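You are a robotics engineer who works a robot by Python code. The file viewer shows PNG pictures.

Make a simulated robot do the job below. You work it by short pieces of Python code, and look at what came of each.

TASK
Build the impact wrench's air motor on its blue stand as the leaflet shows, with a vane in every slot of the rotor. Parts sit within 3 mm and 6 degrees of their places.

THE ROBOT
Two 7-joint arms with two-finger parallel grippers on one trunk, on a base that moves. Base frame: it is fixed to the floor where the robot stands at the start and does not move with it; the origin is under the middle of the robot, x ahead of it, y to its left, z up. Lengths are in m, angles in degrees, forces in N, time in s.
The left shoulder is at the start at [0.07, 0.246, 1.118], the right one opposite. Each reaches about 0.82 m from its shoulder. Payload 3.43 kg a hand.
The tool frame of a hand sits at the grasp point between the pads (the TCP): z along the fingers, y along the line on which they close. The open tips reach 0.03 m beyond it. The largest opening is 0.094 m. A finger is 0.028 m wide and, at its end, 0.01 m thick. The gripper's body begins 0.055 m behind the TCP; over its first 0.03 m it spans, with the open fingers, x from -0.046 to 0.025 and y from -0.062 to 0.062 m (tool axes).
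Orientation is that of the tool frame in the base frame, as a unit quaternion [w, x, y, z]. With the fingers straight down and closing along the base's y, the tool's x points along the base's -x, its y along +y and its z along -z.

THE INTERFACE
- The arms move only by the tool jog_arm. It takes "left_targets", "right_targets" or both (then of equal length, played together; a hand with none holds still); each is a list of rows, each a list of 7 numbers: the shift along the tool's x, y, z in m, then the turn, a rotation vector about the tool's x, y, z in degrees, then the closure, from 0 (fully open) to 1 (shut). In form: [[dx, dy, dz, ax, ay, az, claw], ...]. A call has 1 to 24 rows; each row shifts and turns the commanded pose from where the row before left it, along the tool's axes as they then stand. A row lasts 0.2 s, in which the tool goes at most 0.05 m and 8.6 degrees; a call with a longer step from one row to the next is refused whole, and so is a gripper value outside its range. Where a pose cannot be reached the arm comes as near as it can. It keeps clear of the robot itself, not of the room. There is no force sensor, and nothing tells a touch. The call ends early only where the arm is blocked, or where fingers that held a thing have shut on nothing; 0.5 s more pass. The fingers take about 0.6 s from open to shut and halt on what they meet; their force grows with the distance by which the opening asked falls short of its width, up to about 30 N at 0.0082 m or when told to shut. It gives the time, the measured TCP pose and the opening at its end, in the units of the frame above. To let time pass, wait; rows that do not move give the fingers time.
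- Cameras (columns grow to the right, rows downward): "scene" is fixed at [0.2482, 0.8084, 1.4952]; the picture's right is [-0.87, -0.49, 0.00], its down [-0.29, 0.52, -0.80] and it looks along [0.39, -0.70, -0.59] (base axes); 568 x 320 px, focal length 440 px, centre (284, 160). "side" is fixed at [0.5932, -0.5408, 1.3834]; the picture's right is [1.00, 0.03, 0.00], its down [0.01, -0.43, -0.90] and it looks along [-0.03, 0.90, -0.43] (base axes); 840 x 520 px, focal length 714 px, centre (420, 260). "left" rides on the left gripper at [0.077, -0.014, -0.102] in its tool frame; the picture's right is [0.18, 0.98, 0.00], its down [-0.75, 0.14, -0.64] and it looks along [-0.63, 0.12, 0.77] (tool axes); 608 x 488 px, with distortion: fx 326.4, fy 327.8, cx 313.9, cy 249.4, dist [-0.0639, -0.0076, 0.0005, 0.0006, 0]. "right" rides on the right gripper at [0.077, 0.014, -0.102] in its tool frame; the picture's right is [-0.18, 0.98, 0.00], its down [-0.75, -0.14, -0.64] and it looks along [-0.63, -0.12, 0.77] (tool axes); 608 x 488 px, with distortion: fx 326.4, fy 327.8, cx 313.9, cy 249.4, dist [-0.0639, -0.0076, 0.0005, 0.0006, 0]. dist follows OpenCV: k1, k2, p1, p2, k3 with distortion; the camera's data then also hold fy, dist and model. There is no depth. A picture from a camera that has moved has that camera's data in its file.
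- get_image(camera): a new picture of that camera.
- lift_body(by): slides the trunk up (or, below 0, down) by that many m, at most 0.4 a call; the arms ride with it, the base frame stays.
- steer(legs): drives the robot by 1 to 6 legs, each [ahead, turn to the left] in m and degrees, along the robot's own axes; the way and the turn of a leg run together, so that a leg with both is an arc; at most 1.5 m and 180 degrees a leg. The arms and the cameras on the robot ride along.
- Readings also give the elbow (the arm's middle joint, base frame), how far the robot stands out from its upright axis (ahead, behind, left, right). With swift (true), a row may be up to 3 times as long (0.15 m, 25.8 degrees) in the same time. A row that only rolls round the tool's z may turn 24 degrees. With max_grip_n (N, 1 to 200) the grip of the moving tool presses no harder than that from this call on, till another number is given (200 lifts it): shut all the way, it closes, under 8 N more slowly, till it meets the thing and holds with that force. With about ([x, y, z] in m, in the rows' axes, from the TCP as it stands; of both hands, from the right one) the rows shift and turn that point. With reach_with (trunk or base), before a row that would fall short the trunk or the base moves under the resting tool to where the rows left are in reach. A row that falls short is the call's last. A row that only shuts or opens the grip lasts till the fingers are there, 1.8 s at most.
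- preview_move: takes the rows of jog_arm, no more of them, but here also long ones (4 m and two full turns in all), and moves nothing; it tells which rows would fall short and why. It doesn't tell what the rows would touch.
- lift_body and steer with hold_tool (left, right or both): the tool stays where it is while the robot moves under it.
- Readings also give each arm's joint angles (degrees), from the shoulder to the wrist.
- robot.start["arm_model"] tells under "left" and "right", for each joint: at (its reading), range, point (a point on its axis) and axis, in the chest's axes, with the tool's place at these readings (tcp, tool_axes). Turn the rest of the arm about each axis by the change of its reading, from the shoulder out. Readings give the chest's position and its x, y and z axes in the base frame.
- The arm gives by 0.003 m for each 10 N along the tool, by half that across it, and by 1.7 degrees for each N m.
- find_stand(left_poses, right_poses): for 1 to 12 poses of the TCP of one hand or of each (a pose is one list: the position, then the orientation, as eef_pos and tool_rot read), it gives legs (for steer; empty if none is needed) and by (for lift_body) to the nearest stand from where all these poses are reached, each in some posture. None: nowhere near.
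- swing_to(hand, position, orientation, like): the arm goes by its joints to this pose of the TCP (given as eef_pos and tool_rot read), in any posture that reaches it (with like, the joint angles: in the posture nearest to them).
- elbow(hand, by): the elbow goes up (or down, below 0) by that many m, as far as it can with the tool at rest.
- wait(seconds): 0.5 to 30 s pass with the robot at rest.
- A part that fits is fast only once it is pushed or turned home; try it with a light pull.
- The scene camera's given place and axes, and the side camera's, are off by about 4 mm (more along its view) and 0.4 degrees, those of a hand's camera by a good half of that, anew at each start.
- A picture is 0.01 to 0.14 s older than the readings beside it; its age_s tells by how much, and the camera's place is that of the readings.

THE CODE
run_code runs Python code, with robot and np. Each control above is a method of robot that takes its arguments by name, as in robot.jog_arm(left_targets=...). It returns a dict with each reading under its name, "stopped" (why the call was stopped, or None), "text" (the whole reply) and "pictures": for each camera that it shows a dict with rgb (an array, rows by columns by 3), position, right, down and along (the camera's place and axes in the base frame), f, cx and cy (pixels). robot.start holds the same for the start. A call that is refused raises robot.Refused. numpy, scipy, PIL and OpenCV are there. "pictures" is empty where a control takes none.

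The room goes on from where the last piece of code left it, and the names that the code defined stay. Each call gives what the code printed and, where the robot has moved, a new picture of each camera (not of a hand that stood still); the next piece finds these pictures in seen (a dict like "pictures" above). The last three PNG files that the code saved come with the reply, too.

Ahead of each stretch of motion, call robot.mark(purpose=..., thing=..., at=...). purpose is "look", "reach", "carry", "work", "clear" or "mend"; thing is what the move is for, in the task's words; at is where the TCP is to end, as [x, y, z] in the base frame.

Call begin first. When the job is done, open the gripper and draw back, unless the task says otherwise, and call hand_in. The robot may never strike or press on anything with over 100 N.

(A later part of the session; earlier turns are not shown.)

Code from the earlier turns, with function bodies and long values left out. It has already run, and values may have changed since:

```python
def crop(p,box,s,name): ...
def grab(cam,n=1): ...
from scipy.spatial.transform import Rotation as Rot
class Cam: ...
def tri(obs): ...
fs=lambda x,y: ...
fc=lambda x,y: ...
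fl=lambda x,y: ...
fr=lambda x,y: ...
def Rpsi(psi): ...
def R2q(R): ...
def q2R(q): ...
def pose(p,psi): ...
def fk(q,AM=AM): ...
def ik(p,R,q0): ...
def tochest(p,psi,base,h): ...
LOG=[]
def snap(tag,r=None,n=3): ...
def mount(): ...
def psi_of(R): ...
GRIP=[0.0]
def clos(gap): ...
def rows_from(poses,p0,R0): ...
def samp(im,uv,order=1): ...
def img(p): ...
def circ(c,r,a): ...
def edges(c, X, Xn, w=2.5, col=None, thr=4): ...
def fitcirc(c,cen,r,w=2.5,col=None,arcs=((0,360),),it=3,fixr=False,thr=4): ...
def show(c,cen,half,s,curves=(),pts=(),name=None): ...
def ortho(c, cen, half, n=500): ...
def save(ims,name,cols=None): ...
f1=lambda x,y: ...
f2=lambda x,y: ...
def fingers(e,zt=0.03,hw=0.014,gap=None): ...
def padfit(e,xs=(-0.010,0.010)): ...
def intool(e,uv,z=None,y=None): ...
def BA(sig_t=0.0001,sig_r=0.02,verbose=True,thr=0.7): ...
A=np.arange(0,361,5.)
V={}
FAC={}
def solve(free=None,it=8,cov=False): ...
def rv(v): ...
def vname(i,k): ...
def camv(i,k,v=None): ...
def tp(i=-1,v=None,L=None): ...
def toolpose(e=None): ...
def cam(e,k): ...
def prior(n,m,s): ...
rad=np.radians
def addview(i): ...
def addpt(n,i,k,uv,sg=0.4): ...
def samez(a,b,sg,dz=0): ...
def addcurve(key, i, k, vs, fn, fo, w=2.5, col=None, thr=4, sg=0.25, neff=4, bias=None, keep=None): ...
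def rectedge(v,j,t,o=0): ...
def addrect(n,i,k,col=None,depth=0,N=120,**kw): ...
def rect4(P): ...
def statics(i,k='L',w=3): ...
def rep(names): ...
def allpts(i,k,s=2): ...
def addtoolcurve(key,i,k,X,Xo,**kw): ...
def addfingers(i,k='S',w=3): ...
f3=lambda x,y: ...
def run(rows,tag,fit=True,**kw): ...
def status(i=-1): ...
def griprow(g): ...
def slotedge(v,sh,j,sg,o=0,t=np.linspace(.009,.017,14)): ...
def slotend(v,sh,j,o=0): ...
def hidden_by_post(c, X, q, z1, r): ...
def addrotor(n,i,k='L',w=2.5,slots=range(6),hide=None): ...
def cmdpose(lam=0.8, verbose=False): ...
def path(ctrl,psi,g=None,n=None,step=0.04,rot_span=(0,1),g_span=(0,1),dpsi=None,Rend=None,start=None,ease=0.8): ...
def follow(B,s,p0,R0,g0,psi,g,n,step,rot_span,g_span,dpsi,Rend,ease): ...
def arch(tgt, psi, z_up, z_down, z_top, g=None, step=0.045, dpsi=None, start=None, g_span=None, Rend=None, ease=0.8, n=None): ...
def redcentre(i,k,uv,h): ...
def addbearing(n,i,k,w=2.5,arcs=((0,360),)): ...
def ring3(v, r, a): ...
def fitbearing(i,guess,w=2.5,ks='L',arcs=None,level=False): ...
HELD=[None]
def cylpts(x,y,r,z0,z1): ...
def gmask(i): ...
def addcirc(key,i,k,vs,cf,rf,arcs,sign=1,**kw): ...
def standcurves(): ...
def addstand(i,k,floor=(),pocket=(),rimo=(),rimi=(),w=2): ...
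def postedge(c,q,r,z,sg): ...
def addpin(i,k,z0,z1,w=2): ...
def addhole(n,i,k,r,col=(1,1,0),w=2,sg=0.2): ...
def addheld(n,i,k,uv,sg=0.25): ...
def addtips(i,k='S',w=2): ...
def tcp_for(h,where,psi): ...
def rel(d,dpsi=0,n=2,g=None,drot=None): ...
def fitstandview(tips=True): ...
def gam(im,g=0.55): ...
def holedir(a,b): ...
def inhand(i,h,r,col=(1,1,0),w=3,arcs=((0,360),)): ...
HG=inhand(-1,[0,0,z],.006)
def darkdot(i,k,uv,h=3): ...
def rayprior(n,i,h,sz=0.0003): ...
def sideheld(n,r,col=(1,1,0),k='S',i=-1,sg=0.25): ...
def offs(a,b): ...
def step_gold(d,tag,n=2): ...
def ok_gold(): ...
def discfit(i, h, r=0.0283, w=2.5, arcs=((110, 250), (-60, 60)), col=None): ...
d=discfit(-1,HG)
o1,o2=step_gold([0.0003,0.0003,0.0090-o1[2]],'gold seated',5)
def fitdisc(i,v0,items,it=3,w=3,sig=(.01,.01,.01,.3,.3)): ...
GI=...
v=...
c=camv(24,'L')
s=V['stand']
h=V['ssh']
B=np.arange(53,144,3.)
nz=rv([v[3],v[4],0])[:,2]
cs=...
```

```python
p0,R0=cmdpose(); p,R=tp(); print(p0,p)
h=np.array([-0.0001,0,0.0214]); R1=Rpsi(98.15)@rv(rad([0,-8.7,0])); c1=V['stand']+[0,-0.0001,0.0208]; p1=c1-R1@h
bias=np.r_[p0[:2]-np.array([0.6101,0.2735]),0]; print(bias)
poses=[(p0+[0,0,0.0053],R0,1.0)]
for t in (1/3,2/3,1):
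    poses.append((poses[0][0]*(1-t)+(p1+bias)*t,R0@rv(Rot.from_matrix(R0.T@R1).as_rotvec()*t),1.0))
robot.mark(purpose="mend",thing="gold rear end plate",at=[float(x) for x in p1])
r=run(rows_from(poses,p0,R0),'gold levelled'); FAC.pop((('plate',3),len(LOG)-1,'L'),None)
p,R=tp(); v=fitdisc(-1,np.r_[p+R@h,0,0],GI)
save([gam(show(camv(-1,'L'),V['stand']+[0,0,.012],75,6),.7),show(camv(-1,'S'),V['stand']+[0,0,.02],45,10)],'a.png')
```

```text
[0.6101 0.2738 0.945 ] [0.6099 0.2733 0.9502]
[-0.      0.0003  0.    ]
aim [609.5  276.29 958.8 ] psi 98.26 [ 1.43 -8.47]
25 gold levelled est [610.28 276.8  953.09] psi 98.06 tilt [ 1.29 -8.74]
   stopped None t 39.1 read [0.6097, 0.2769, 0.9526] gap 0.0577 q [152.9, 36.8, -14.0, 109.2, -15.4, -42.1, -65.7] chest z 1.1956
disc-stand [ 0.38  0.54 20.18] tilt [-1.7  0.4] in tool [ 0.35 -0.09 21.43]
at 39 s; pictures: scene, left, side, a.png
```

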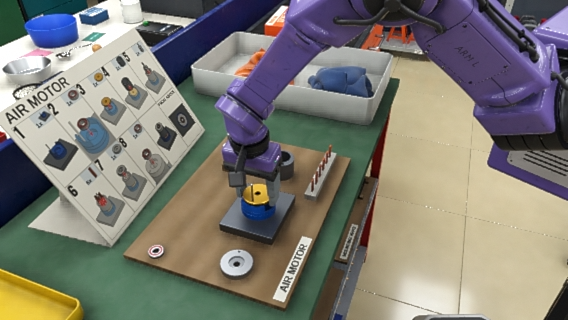

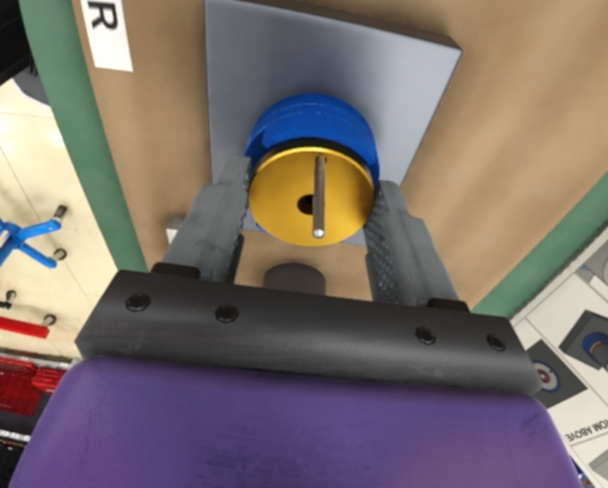

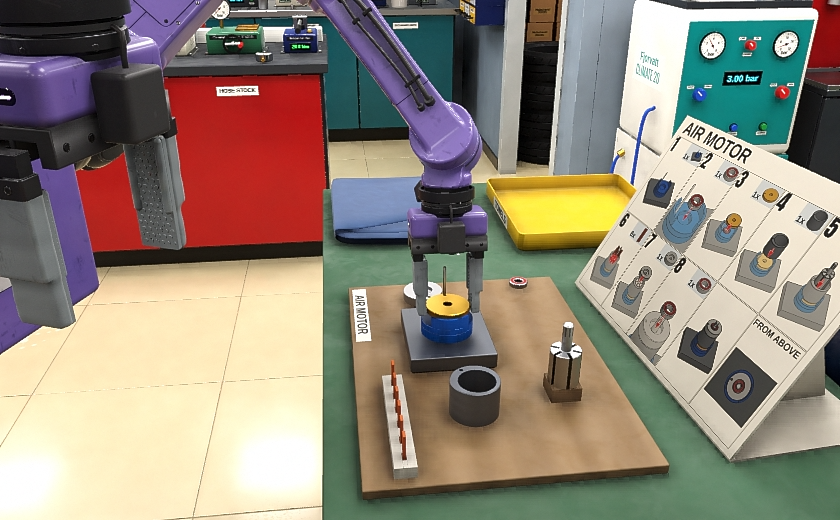

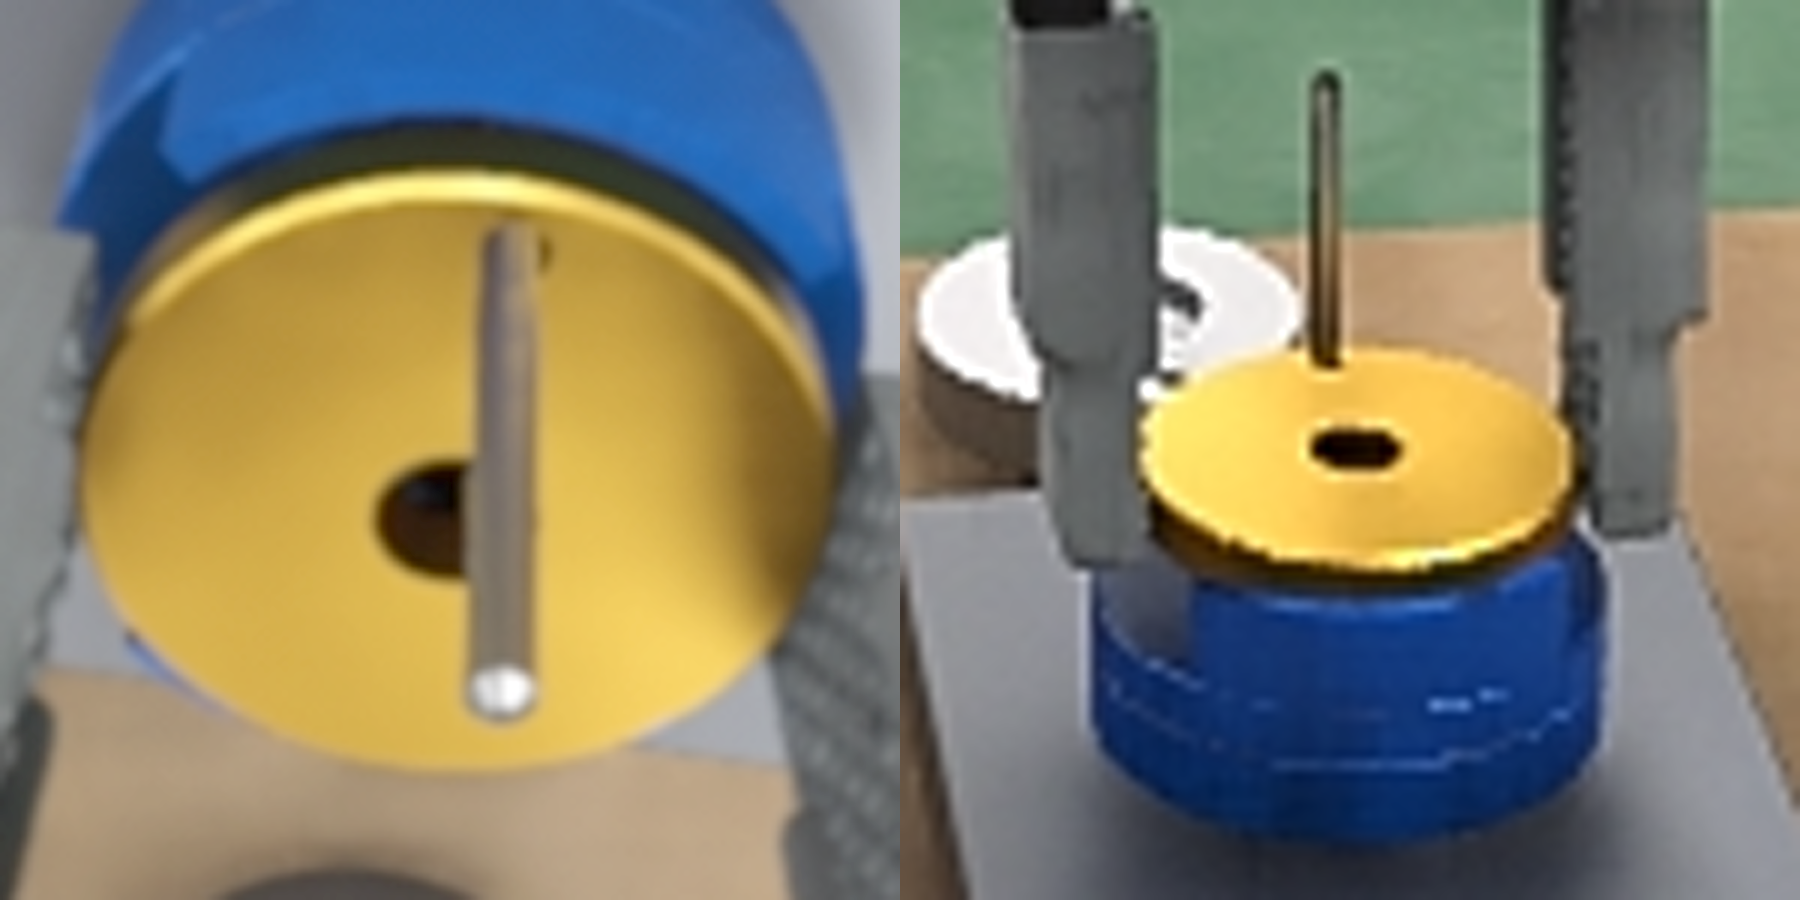

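```python
def rel_seq(ds,g=None):
    p0,R0=cmdpose(); g=GRIP[0] if g is None else g
    return rows_from([(p0+np.array(d,float)*1e-3,R0,float(g)) for d in ds],p0,R0)
robot.mark(purpose="carry",thing="gold rear end plate",at=[0.6098,0.2764,0.945])
r=run(rel_seq([[-0.4,-0.4,0],[-0.4,-0.4,-1.5],[-0.4,-0.4,-3.5]]),'gold in rim'); FAC.pop((('plate',3),len(LOG)-1,'L'),None)
p,R=tp(); v=fitdisc(-1,np.r_[p+R@h,0,0],GI)
save([gam(show(camv(-1,'L'),V['stand']+[0,0,.012],75,6),.7),show(camv(-1,'S'),V['stand']+[0,0,.02],45,10)],'a.png')
```

```text
aim [609.88 276.39 949.59] psi 98.06 [ 1.29 -8.74]
26 gold in rim est [610.06 276.59 950.23] psi 98.05 tilt [ 1.22 -8.68]
   stopped None t 40.0 read [0.6088, 0.2768, 0.9505] gap 0.0577 q [152.4, 36.9, -14.0, 109.2, -15.7, -41.7, -65.9] chest z 1.1957
disc-stand [ 0.18  0.25 17.26] tilt [-2.   0.6] in tool [ 0.25 -0.05 21.49]
at 40 s; pictures: scene, side, a.png
```

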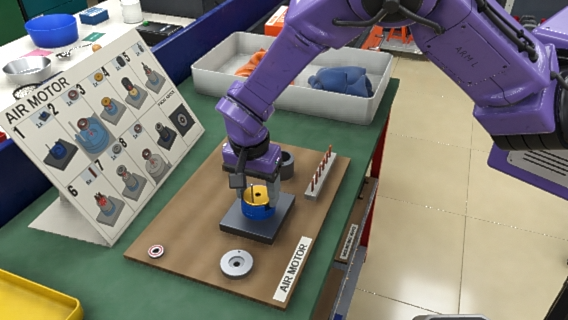

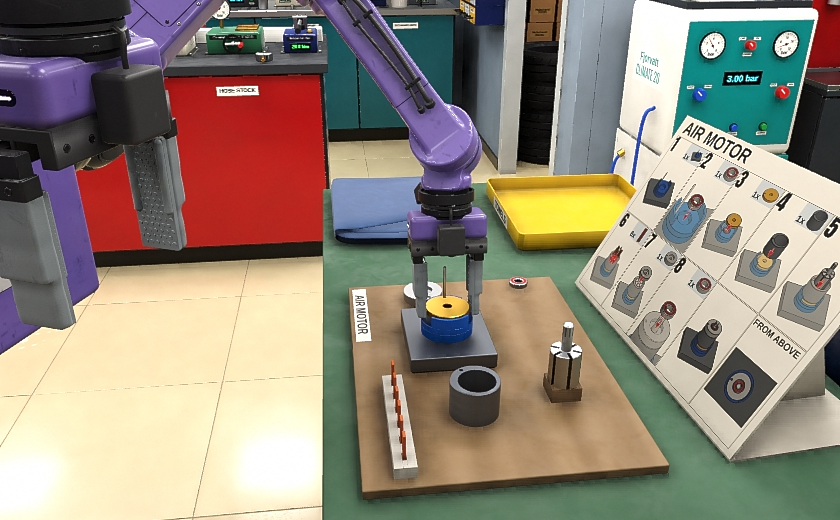

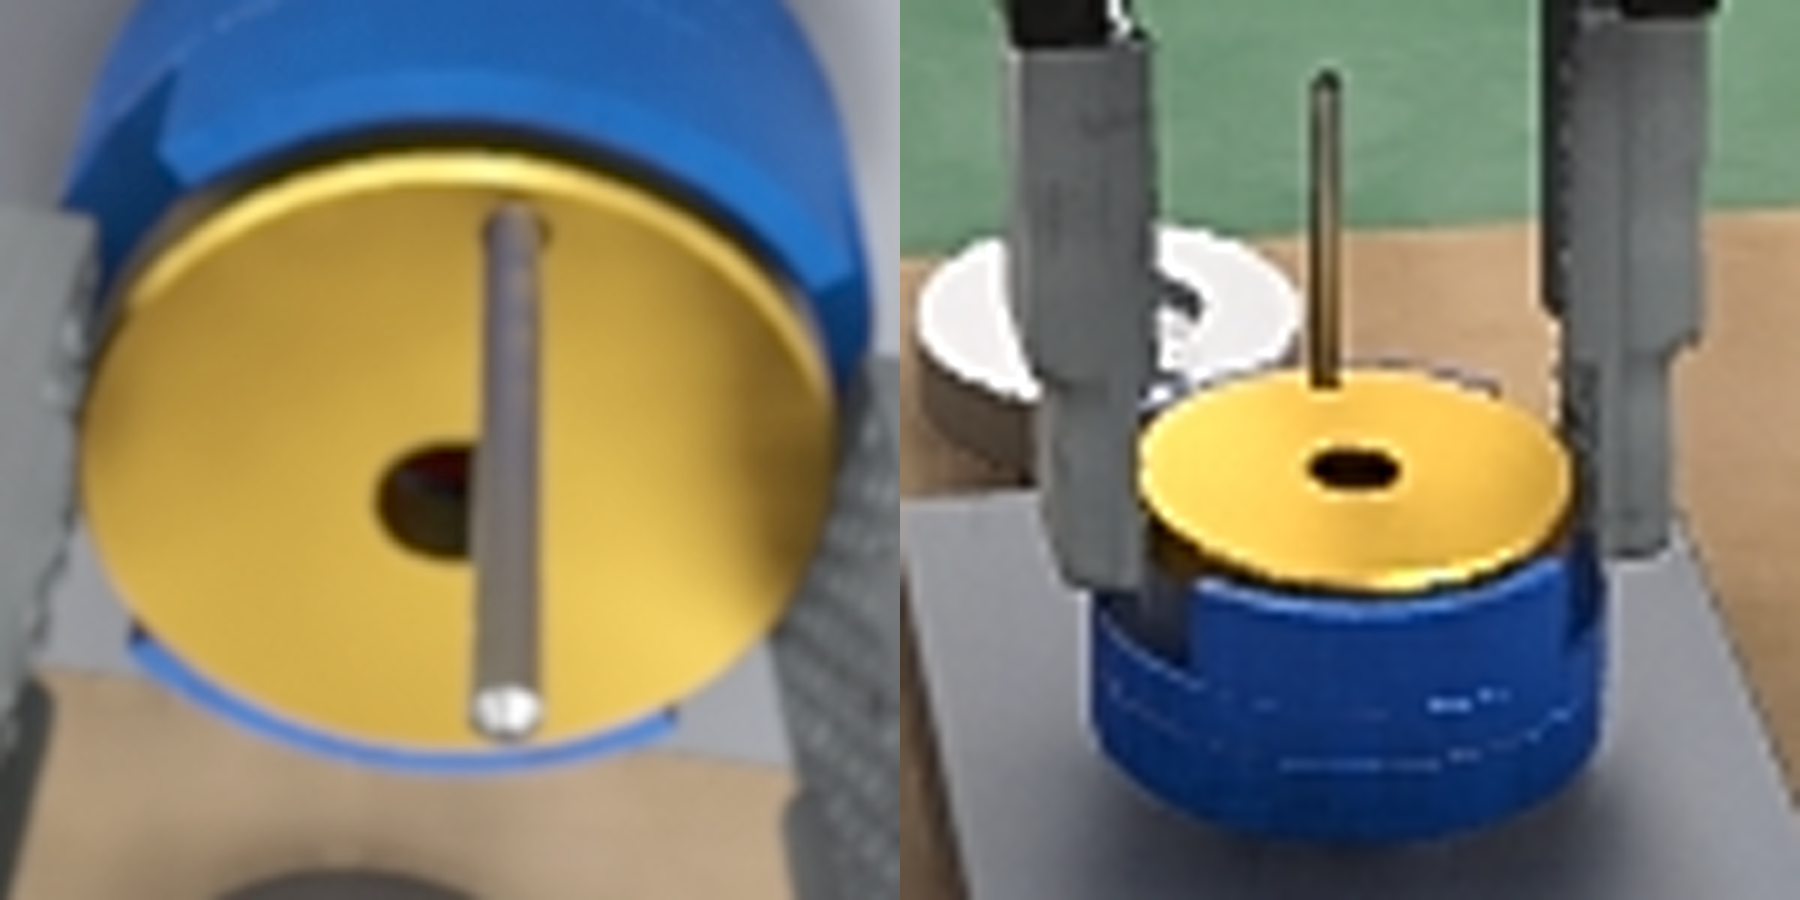

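```python
r=run(rel_seq([[-0.1,0,-2.2],[-0.2,0,-4.8]]),'gold low'); FAC.pop((('plate',3),len(LOG)-1,'L'),None)
p,R=tp(); v=fitdisc(-1,np.r_[p+R@h,0,0],GI)
if abs(np.degrees(v[3])+1.7)<2.5:
    robot.mark(purpose="clear",thing="gold rear end plate",at=[0.6098,0.2764,0.945])
    r=run(griprow(clos(0.068)),'gold released'); FAC.pop((('plate',3),len(LOG)-1,'L'),None)
    v=fitdisc(-1,np.r_[V['stand']+[0,0,.0093],0,0],[GI[0],GI[1],GI[3],GI[4]])
save([gam(show(camv(-1,'L'),V['stand']+[0,0,.012],75,6),.7),show(camv(-1,'S'),V['stand']+[0,0,.02],45,10)],'a.png')
```

```text
aim [609.86 276.59 945.43] psi 98.05 [ 1.22 -8.68]
27 gold low est [609.71 276.37 945.81] psi 98.06 tilt [ 1.34 -8.58]
   stopped None t 40.8 read [0.6097, 0.2754, 0.9462] gap 0.0577 q [151.7, 36.9, -13.8, 109.2, -16.1, -40.8, -65.9] chest z 1.1957
disc-stand [-0.08  0.14 13.19] tilt [-1.5  0.7] in tool [ 0.26  0.   21.14]
aim [609.71 276.37 945.81] psi 98.06 [ 1.34 -8.58]
28 gold released est [609.43 275.65 945.65] psi 98.05 tilt [ 1.35 -8.62]
   stopped None t 41.6 read [0.6089, 0.2763, 0.946] gap 0.0677 q [151.6, 36.9, -13.8, 109.3, -16.1, -40.7, -65.9] chest z 1.1957
disc-stand [-0.1  -0.25  9.04] tilt [-0.3  0.1] in tool [ 1.17  0.3  25.05]
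at 42 s; pictures: scene, left, side, a.png
```

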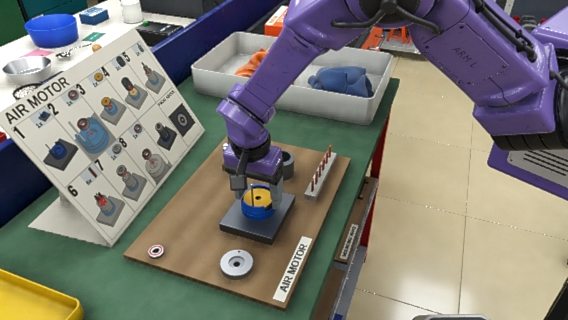

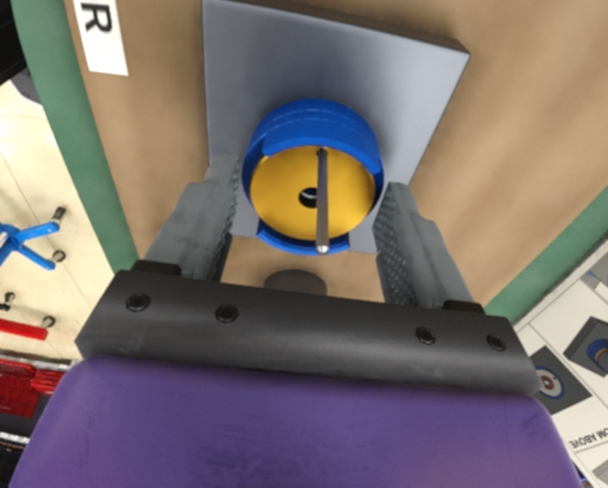

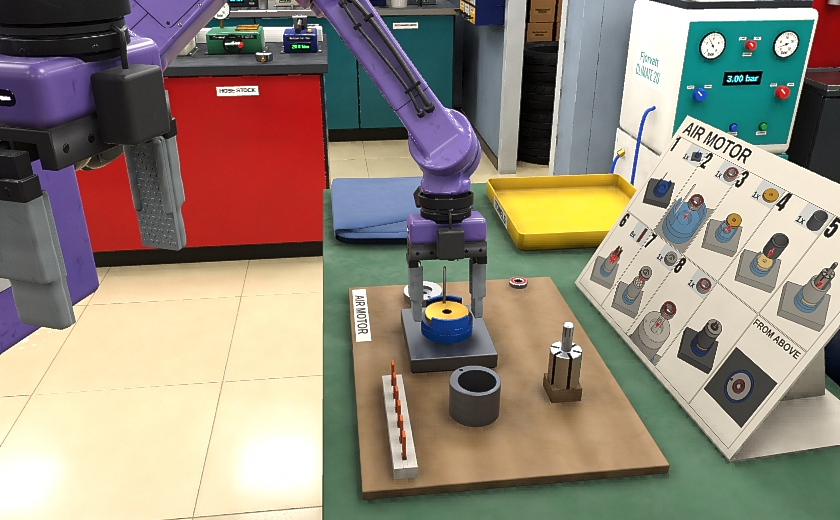

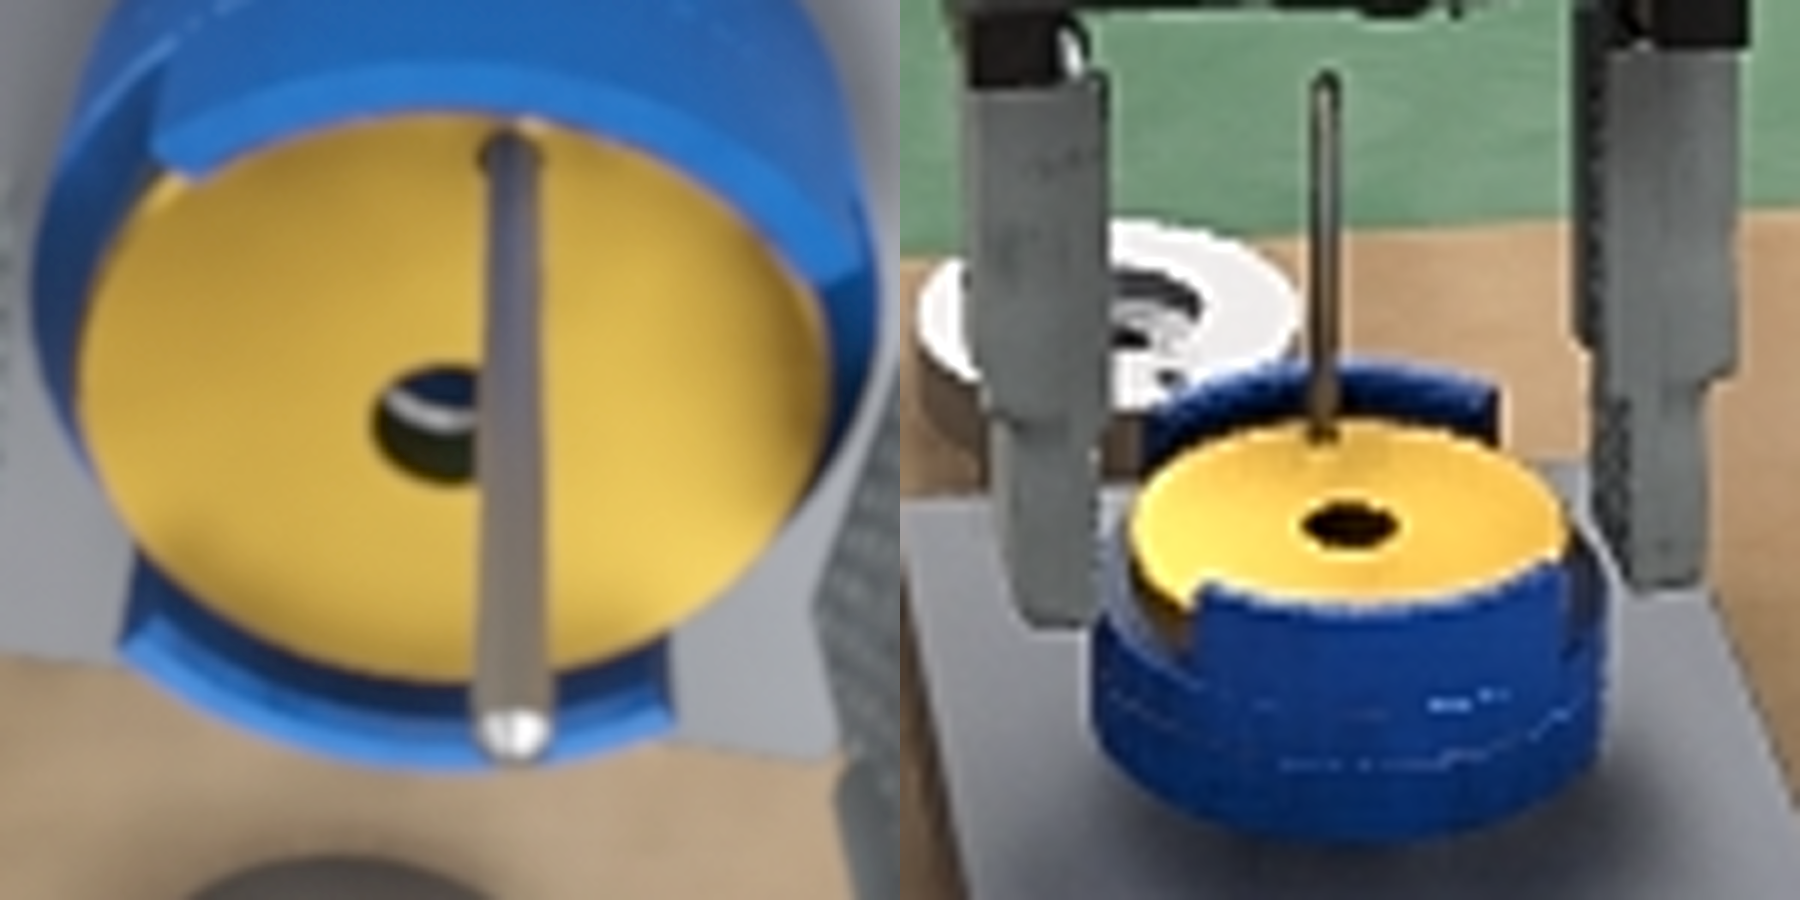

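```python
HELD[0]=None; ZG=v[2]
for i in range(21,29): LOG[i]['contact']=True
q=V['cyl']; psi=holedir('cyl','cylh'); tgt=[q[0],q[1],q[2]-0.021+0.03]; print(q,psi)
robot.mark(purpose="reach",thing="cylinder",at=tgt)
rows=arch(tgt,psi,0.965,0.96,1.0,g=clos(0.074)); print(len(rows),robot.preview_move(left_targets=rows)['text'])
r=run(rows,'at cyl')
save([allpts(-1,'L')],'b.png')
n=vname(-1,'L'); addhole('cylh',-1,'L',.0022,col=(1,1,1),w=3); solve([n]); status(); p,R=tp(); print(R.T@(V['cyl']-p),R.T@(V['cylh']-p))
save([gam(show(camv(-1,'L'),V['cyl'],110,4,[circ(V['cyl'],.0287,A)]),.8),show(camv(-1,'S'),V['cyl'],55,8,fingers(LOG[-1]))],'a.png')
```

```text
[0.6405 0.1294 0.9143] 129.38693889878067
8 every row is in reach
aim [640.87 128.5  923.45] psi 129.33 [ 0.17 -0.03]
29 at cyl est [639.37 125.93 923.61] psi 129.56 tilt [ 0.16 -0.13]
   stopped None t 43.7 read [0.6385, 0.1267, 0.9234] gap 0.0737 q [134.1, 5.6, -0.7, 100.5, 4.0, -38.8, -25.2] chest z 1.1957
cylh [-0.23 -0.12  0.  ] r 2.21 res 0.00 n 90
29 at cyl est [639.48 126.01 923.62] psi 129.54 tilt [ 0.14 -0.16]
[0.002  0.0029 0.0094] [0.0258 0.003  0.0087]
at 44 s; pictures: scene, left, side, b.png, a.png
```

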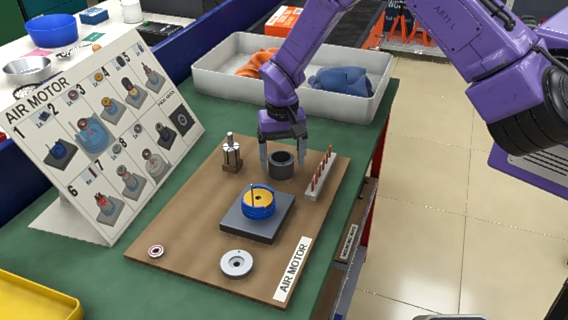

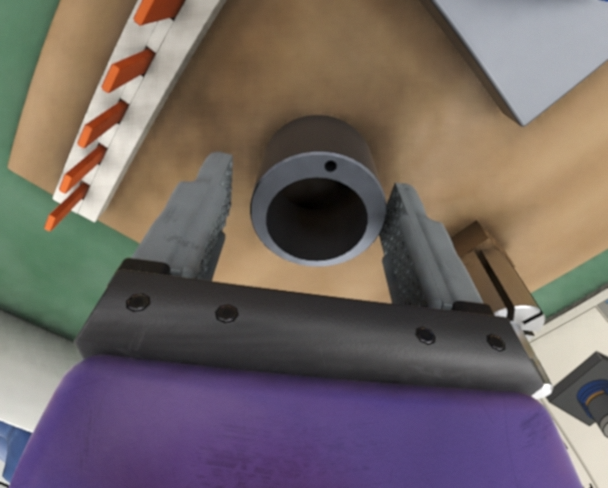

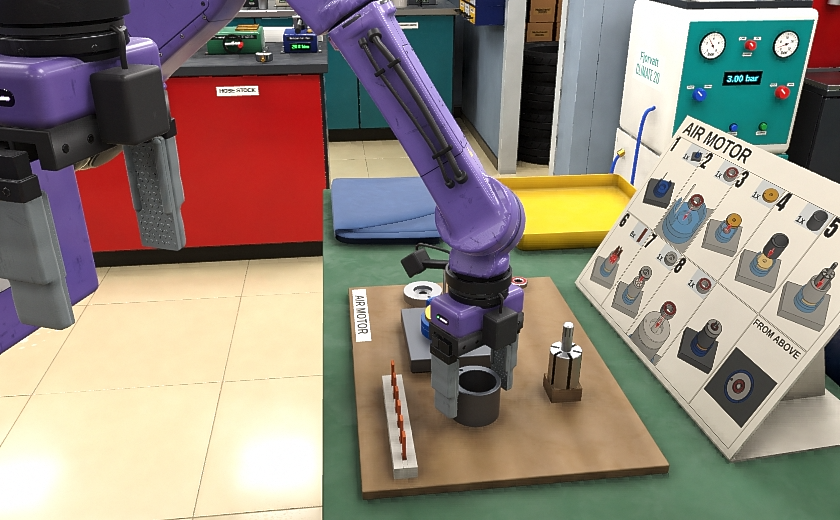

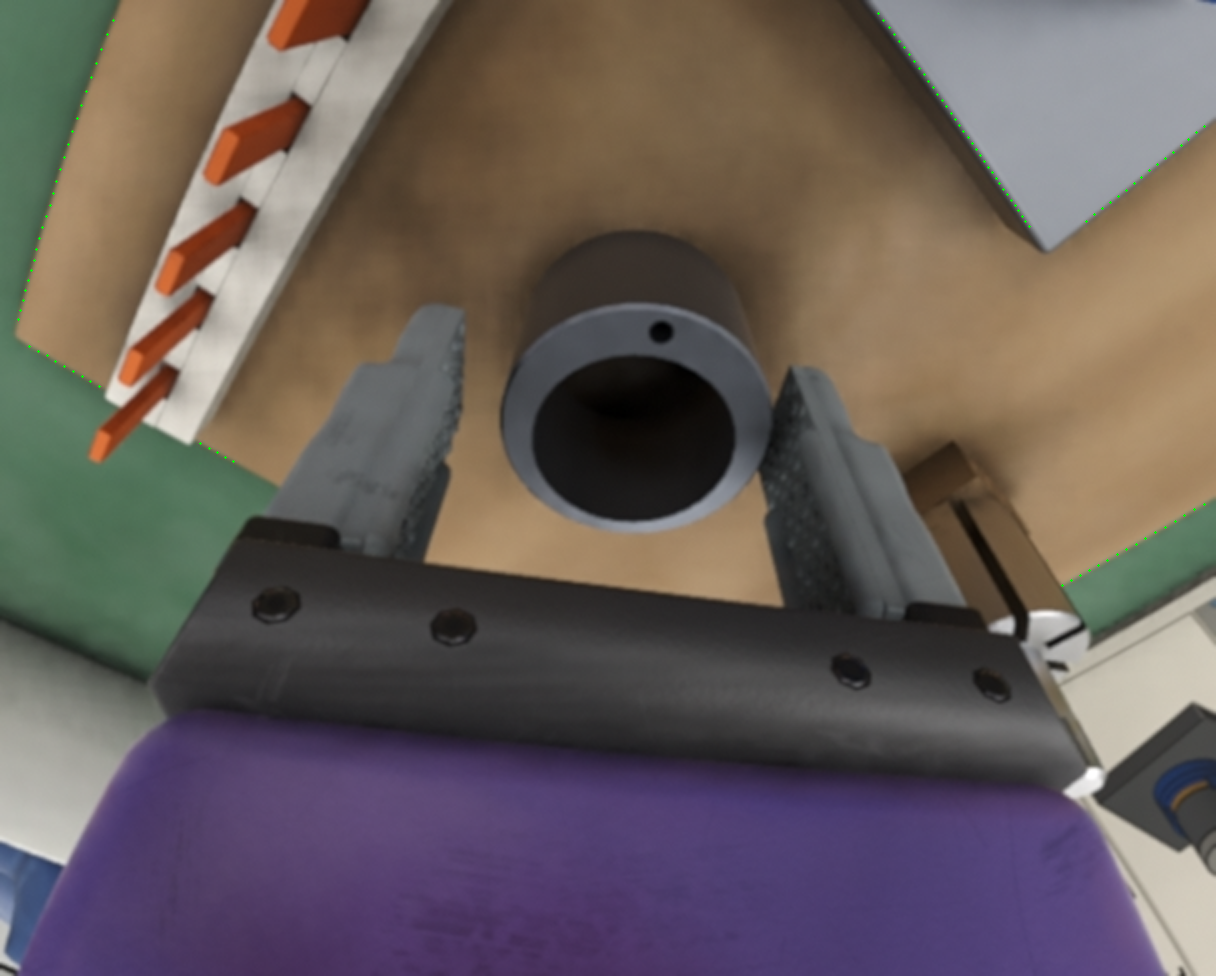

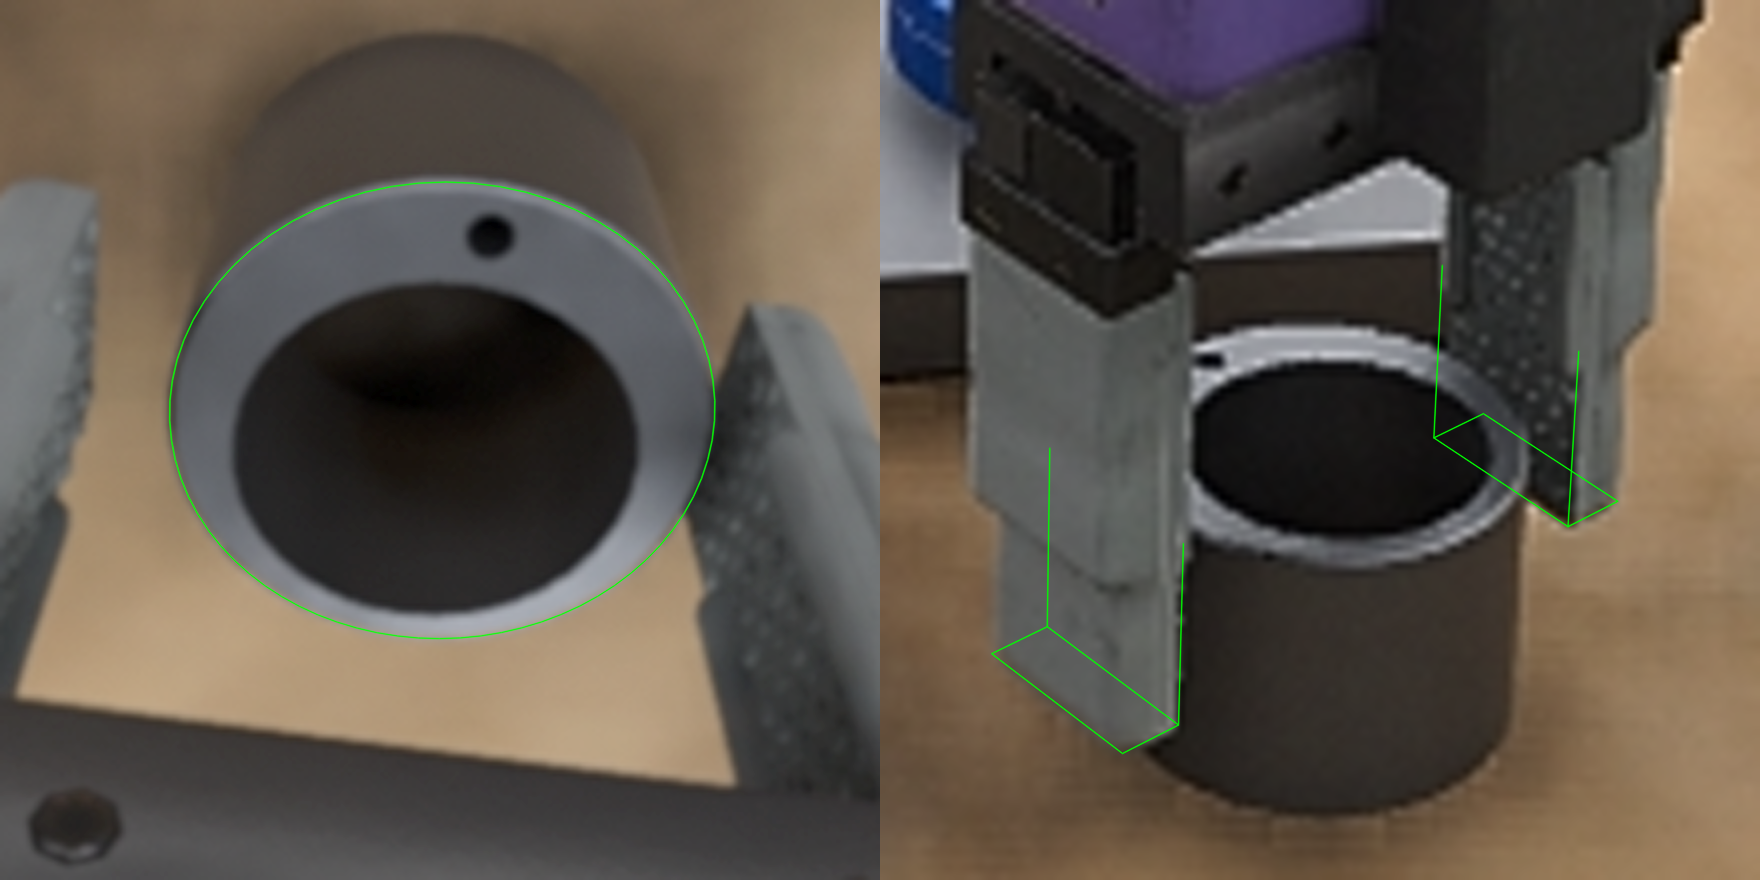

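```python
c=camv(29,'L'); cen,rr,res,E=fitcirc(c,V['cyl']+[.002,-.0024,.0005],.0215,w=4,col=(1,1,1)); print(cen,rr,res)
V['bore']=cen; V['borer']=np.array([rr]); samez('bore','cylh',1e-4)
def addbore(n,i,k,w=2,**kw): return addcirc(n+'c',i,k,[n,'borer'],lambda v,r_:v,lambda v,r_:r_[0],((0,357),),w=w,col=(1,1,1),neff=8,bias='bbore'+k,**kw)
print([addbore('bore',i,k) for i,k in((0,'L'),(1,'L'),(17,'L'),(29,'L'),(0,'S'),(0,'C'))],addfingers(29))
cen,rr,res,E=fitcirc(c,V['cyl'],.0287,w=2,col=(0.5,0,-1)); print(cen-V['cyl'],rr,res); addpt('cyl',29,'L',c.proj(cen),0.4)
print(solve()); rep(['cyl','cylh','bore','borer','stand','brg1','pintip','board']); status()
p,R=tp(); d=V['cyl']-p; d[2]=-0.001; print(d,holedir('cyl','cylh'),holedir('bore','cylh'))
r=run(rel(d)+griprow(1),'grip cyl',max_grip_n=25)
p,R=tp(); z=(R.T@(V['bore']-p))[2]; HC=inhand(-1,[-.003,0,z],.0215,col=(1,1,1),w=4); HCH=inhand(-1,HC+[.0272,0,0],.0022,col=(1,1,1)); HCO=inhand(-1,HC+[.0032,0,.0005],.0287,col=(.5,0,-1),arcs=((-110,10),(70,190)))
```

```text
[0.6423 0.127  0.9148] 0.021618667679038223 0.03647383354918321
[[49], [119], [52], [119], [119], [119]] [np.int64(12), np.int64(10), np.int64(16)]
[-0.0003  0.0001  0.    ] 0.028767506834762178 0.11509255247098803
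(np.float64(610.9), 14008)
cyl [640.35 129.56 914.26] [0.23 0.23 0.27]
cylh [625.26 147.88 914.86] [0.2  0.21 0.23]
bore [642.34 127.1  914.87] [0.2  0.2  0.22]
borer [21.8] [0.09]
stand [610.19 273.37 911.67] [0.16 0.17 0.27]
brg1 [610.39 273.19 912.9 ] [0.17 0.19 0.25]
pintip [606.64 297.17 974.88] [0.19 0.26 0.38]
board [650.48 238.99 870.22 146.4  158.95 218.94] [0.17 0.18 0.24 0.94 0.17 0.2 ]
29 at cyl est [639.48 126.15 923.71] psi 129.55 tilt [ 0.13 -0.15]
[ 0.0009  0.0034 -0.001 ] 129.469425455737 129.40721738600539
aim [640.35 129.56 922.7 ] psi 129.55 [ 0.13 -0.15]
30 grip cyl est [641.57 131.66 922.22] psi 129.48 tilt [ 0.2 -0.2]
   stopped None t 45.4 read [0.6413, 0.1317, 0.9224] gap 0.0577 q [133.9, 6.3, -1.1, 100.2, 3.7, -38.7, -25.8] chest z 1.1957
in hand [-3.81 -0.05  7.36] r 21.60 res 0.04 n 90
in hand [22.94 -0.23  7.37] r 2.23 res 0.00 n 90
in hand [-0.58 -0.05  7.86] r 28.82 res 0.04 n 60
at 45 s; pictures: scene, left, side
```

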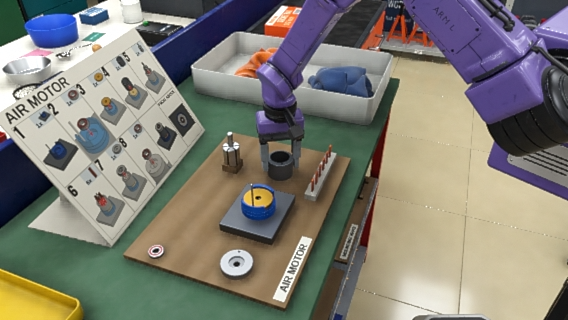

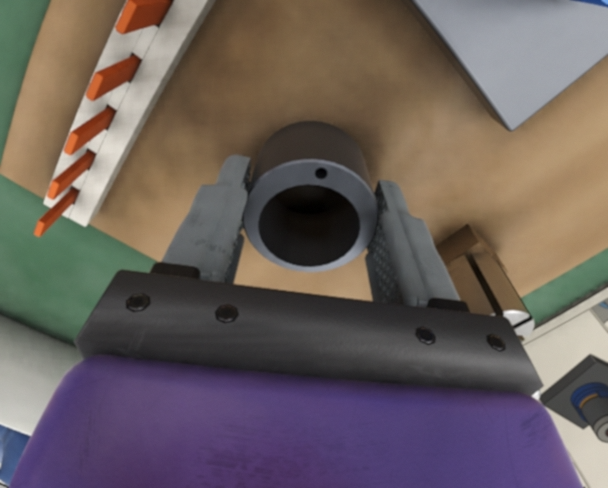

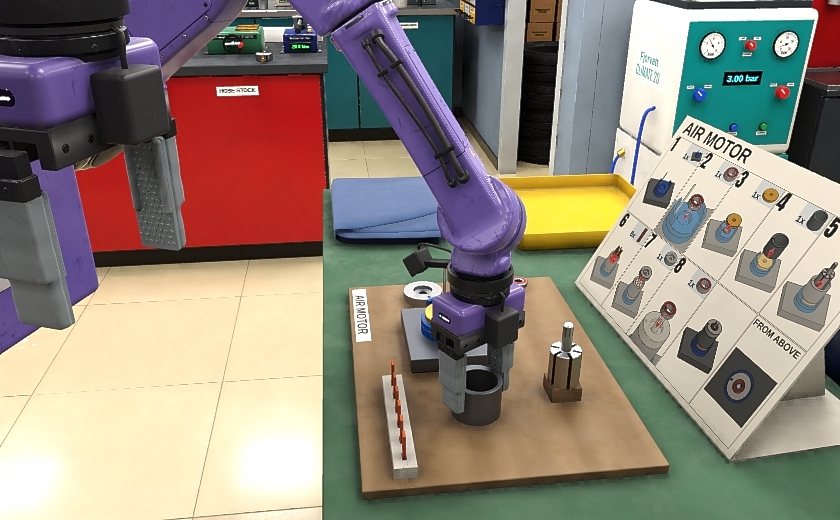

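```python
p,R=tp(); AX=R.T@np.array([0,0,-1.]); V['hc']=HC.copy(); V['hch']=HCH.copy(); rayprior('hc',30,HC)
HELD[0]=cylpts(-.0006,0,.029,.007,.052)
CEN=lambda:V['stand']+[0.0001,-0.00015,0]
def cylpose(i=-1):
    p,R=tp(i); b=V['hc']; u=(HCH-HC)/np.linalg.norm(HCH-HC)
    return p+R@(b+u*.0031+AX*.044),p+R@(b+(HCH-HC)+AX*.044),p+R@(b+u*.0031)
hpsi=np.degrees(np.arctan2(HCH[1]-HC[1],HCH[0]-HC[0])); psi=98.5+hpsi; RC=Rpsi(psi)@Rpsi(psi_of(R)).T@R
tgt=np.r_[CEN()[:2],0.975+0.012]-RC@(HC+[.0031,0,0]+AX*.044); print(psi,tgt)
robot.mark(purpose="carry",thing="cylinder",at=[float(x) for x in tgt])
rows=arch(tgt,psi,1.0,1.045,1.062,step=0.035,Rend=RC,ease=1)
r=run(rows,'cyl over pin')
def meas_cyl(side=True):
    fitstandview(tips=False); h=inhand(-1,HC,.0215,col=(1,1,1))
    if side: sideheld('hc',.0215,col=(1,1,1)); solve([vname(-1,'L')])
    a,b,t=cylpose(); o1=a-np.r_[CEN()[:2],ZG]; o2=b-V['pintip']; print('bottom centre',(o1*1e3).round(2),'hole',(o2*1e3).round(2),'top',((t-CEN())*1e3).round(2)); return o1,o2,np.abs(h-HC).max()
o1,o2,slip=meas_cyl(); inhand(-1,HCH,.0022,col=(1,1,1)); _=cmdpose(verbose=True)
a,b,t=cylpose(); cs=[circ(a,.0288,A),circ(t,.0288,A)]
save([gam(show(camv(-1,'L'),(a+t)/2,110,4,cs),.8),show(camv(-1,'S'),(a+t)/2,44,10,cs)],'a.png')
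```

```text
98.10748037034375 [0.6102 0.274  1.0384]
aim [ 610.49  274.61 1037.93] psi 98.11 [ 0.14 -0.33]
31 cyl over pin est [ 610.84  275.82 1038.31] psi 98.04 tilt [-0.26 -0.41]
   stopped None t 48.4 read [0.6099, 0.2761, 1.0383] gap 0.0576 q [162.4, 27.0, -13.8, 109.9, -12.0, -56.8, -55.9] chest z 1.1957
31 cyl over pin est [ 610.83  275.86 1038.32] psi 98.04 tilt [-0.26 -0.42]
in hand [-3.79 -0.07  7.36] r 21.65 res 0.06 n 67
side hc [-0.04  0.21] 90
bottom centre [ 0.27  1.73 66.21] hole [ 0.46  1.18 11.89] top [  0.52   1.84 119.26]
in hand [22.95 -0.24  7.37] r 2.24 res 0.00 n 90
  dev [1.34 1.2  0.19] [-0.    0.06 -0.23]
  dev [1.54 1.58 0.35] [-0.03  0.08 -0.24]
  dev [-0.61  0.13 -0.31] [ 0.21  0.14 -0.25]
  dev [-0.4   1.17  0.4 ] [ 0.13  0.13 -0.24]
  dev [-0.06  0.99  0.05] [ 0.13  0.17 -0.23]
  dev [-1.06  0.53 -0.56] [ 0.22 -0.06 -0.04]
  dev [-0.09  1.32 -0.13] [ 0.24 -0.03 -0.04]
  dev [0.61 0.71 0.99] [ 0.22 -0.02 -0.03]
  dev [1.29 0.76 0.7 ] [ 0.2  -0.06  0.  ]
  dev [-0.9  -2.18  0.21] [ 0.04 -0.11  0.09]
  dev [ 0.32 -0.08 -0.27] [-0.   -0.18  0.03]
  dev [ 0.21  1.13 -0.02] [-0.09  0.21 -0.05]
at 48 s; pictures: scene, left, side, a.png
```

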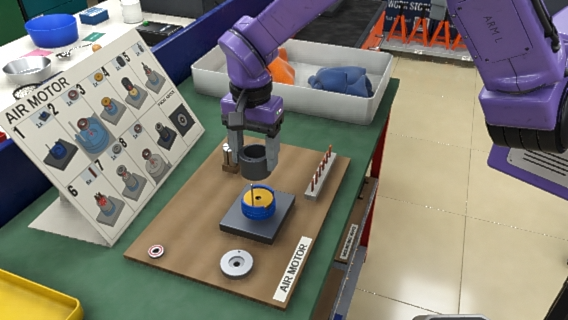

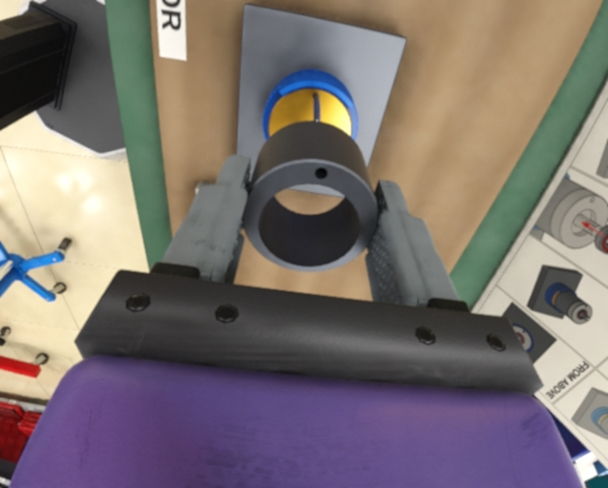

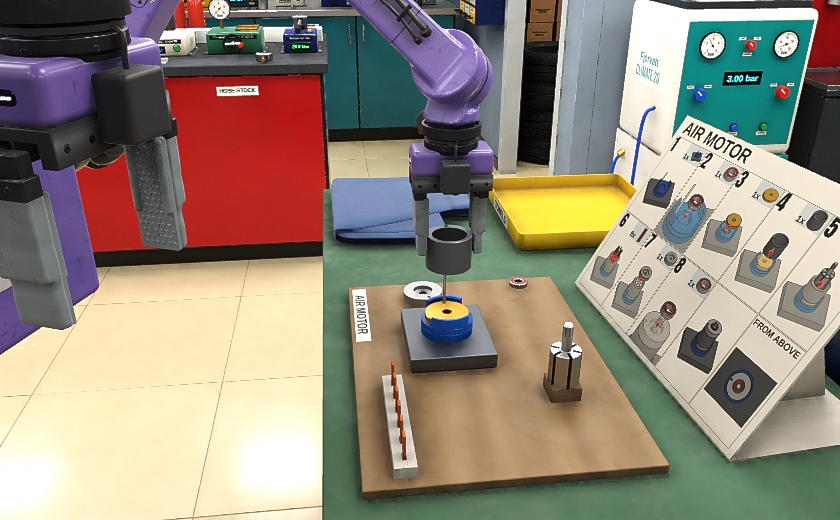

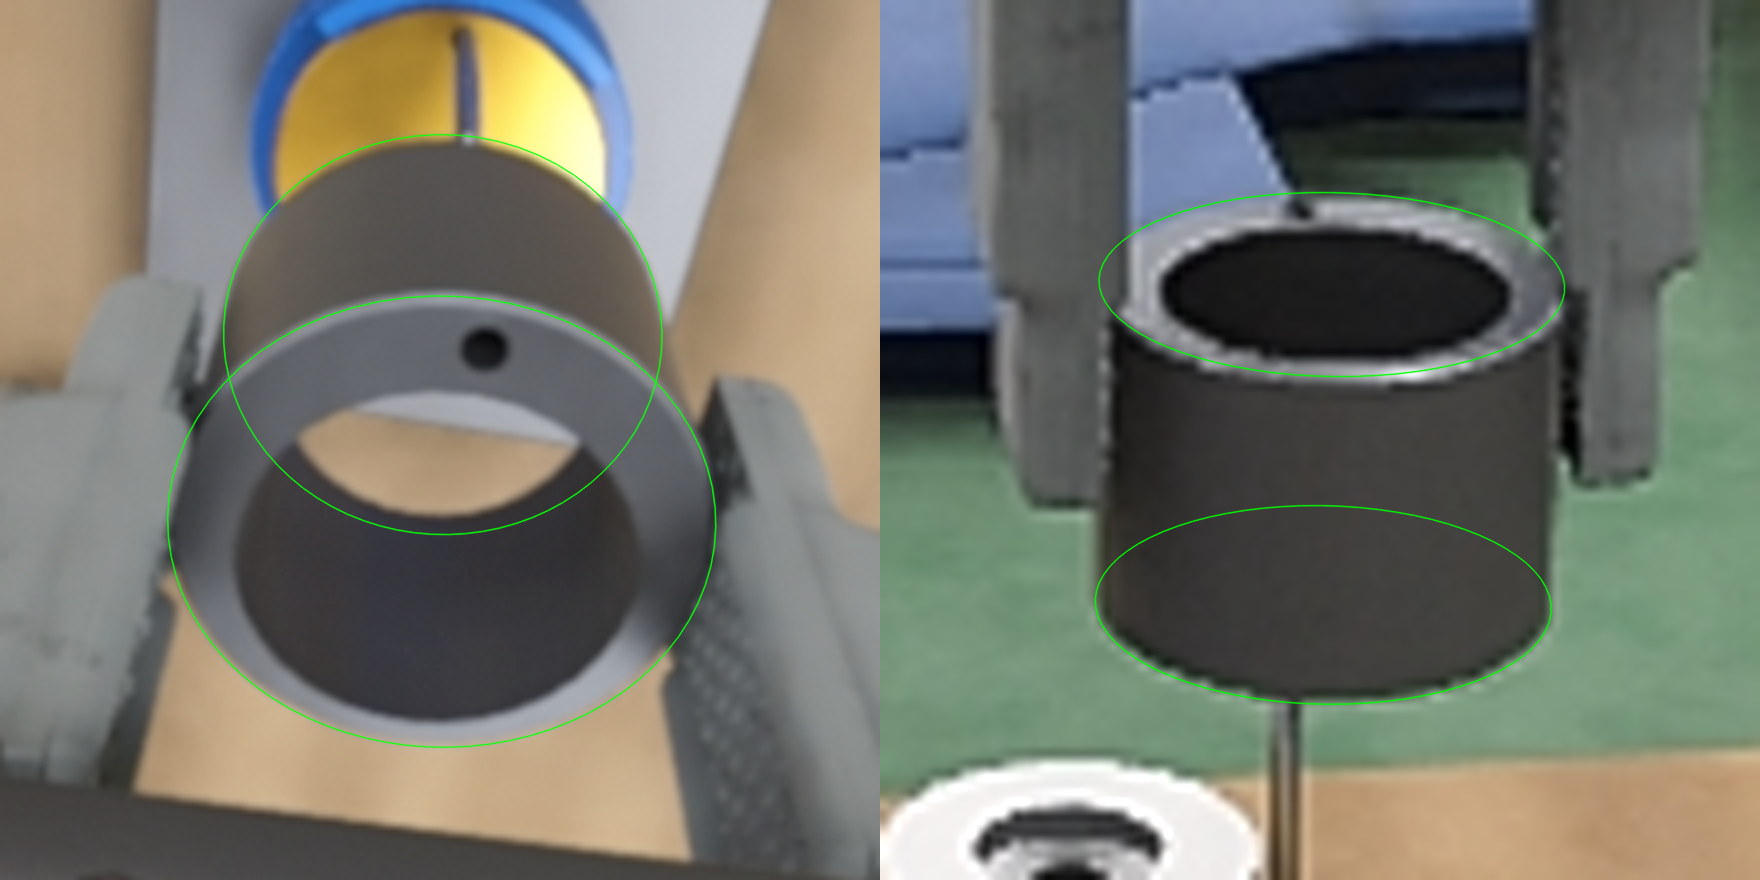

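```python
p,R=tp(); c=camv(-1,'L'); X=p+R@(HC+AX*.044); cen,rr,res,E=fitcirc(c,X,.0217,w=2,col=(-1,-1,-1),arcs=((235,325),),fixr=True); print('lower bore edge off by',(cen-X)*1e3,res)
r=run(rel([-0.0004,-0.0011,-0.0100],n=3),'cyl at pin'); o1,o2,slip=meas_cyl()
```

```text
lower bore edge off by [ 0.1041 -0.653   0.    ] 0.058219226075302555
aim [ 610.38  274.72 1028.29] psi 98.04 [-0.26 -0.41]
32 cyl at pin est [ 610.01  274.36 1028.47] psi 98.05 tilt [-0.33 -0.46]
   stopped None t 49.8 read [0.609, 0.2754, 1.0293] gap 0.0576 q [161.2, 27.1, -13.7, 110.4, -12.8, -54.9, -56.0] chest z 1.1957
32 cyl at pin est [ 609.92  274.37 1028.43] psi 98.05 tilt [-0.31 -0.47]
in hand [-3.79 -0.07  7.36] r 21.67 res 0.06 n 69
side hc [-0.09  0.25] 90
bottom centre [-0.69  0.2  56.32] hole [-0.51 -0.35  1.99] top [ -0.4    0.35 109.37]
at 50 s; pictures: scene, left, side
```

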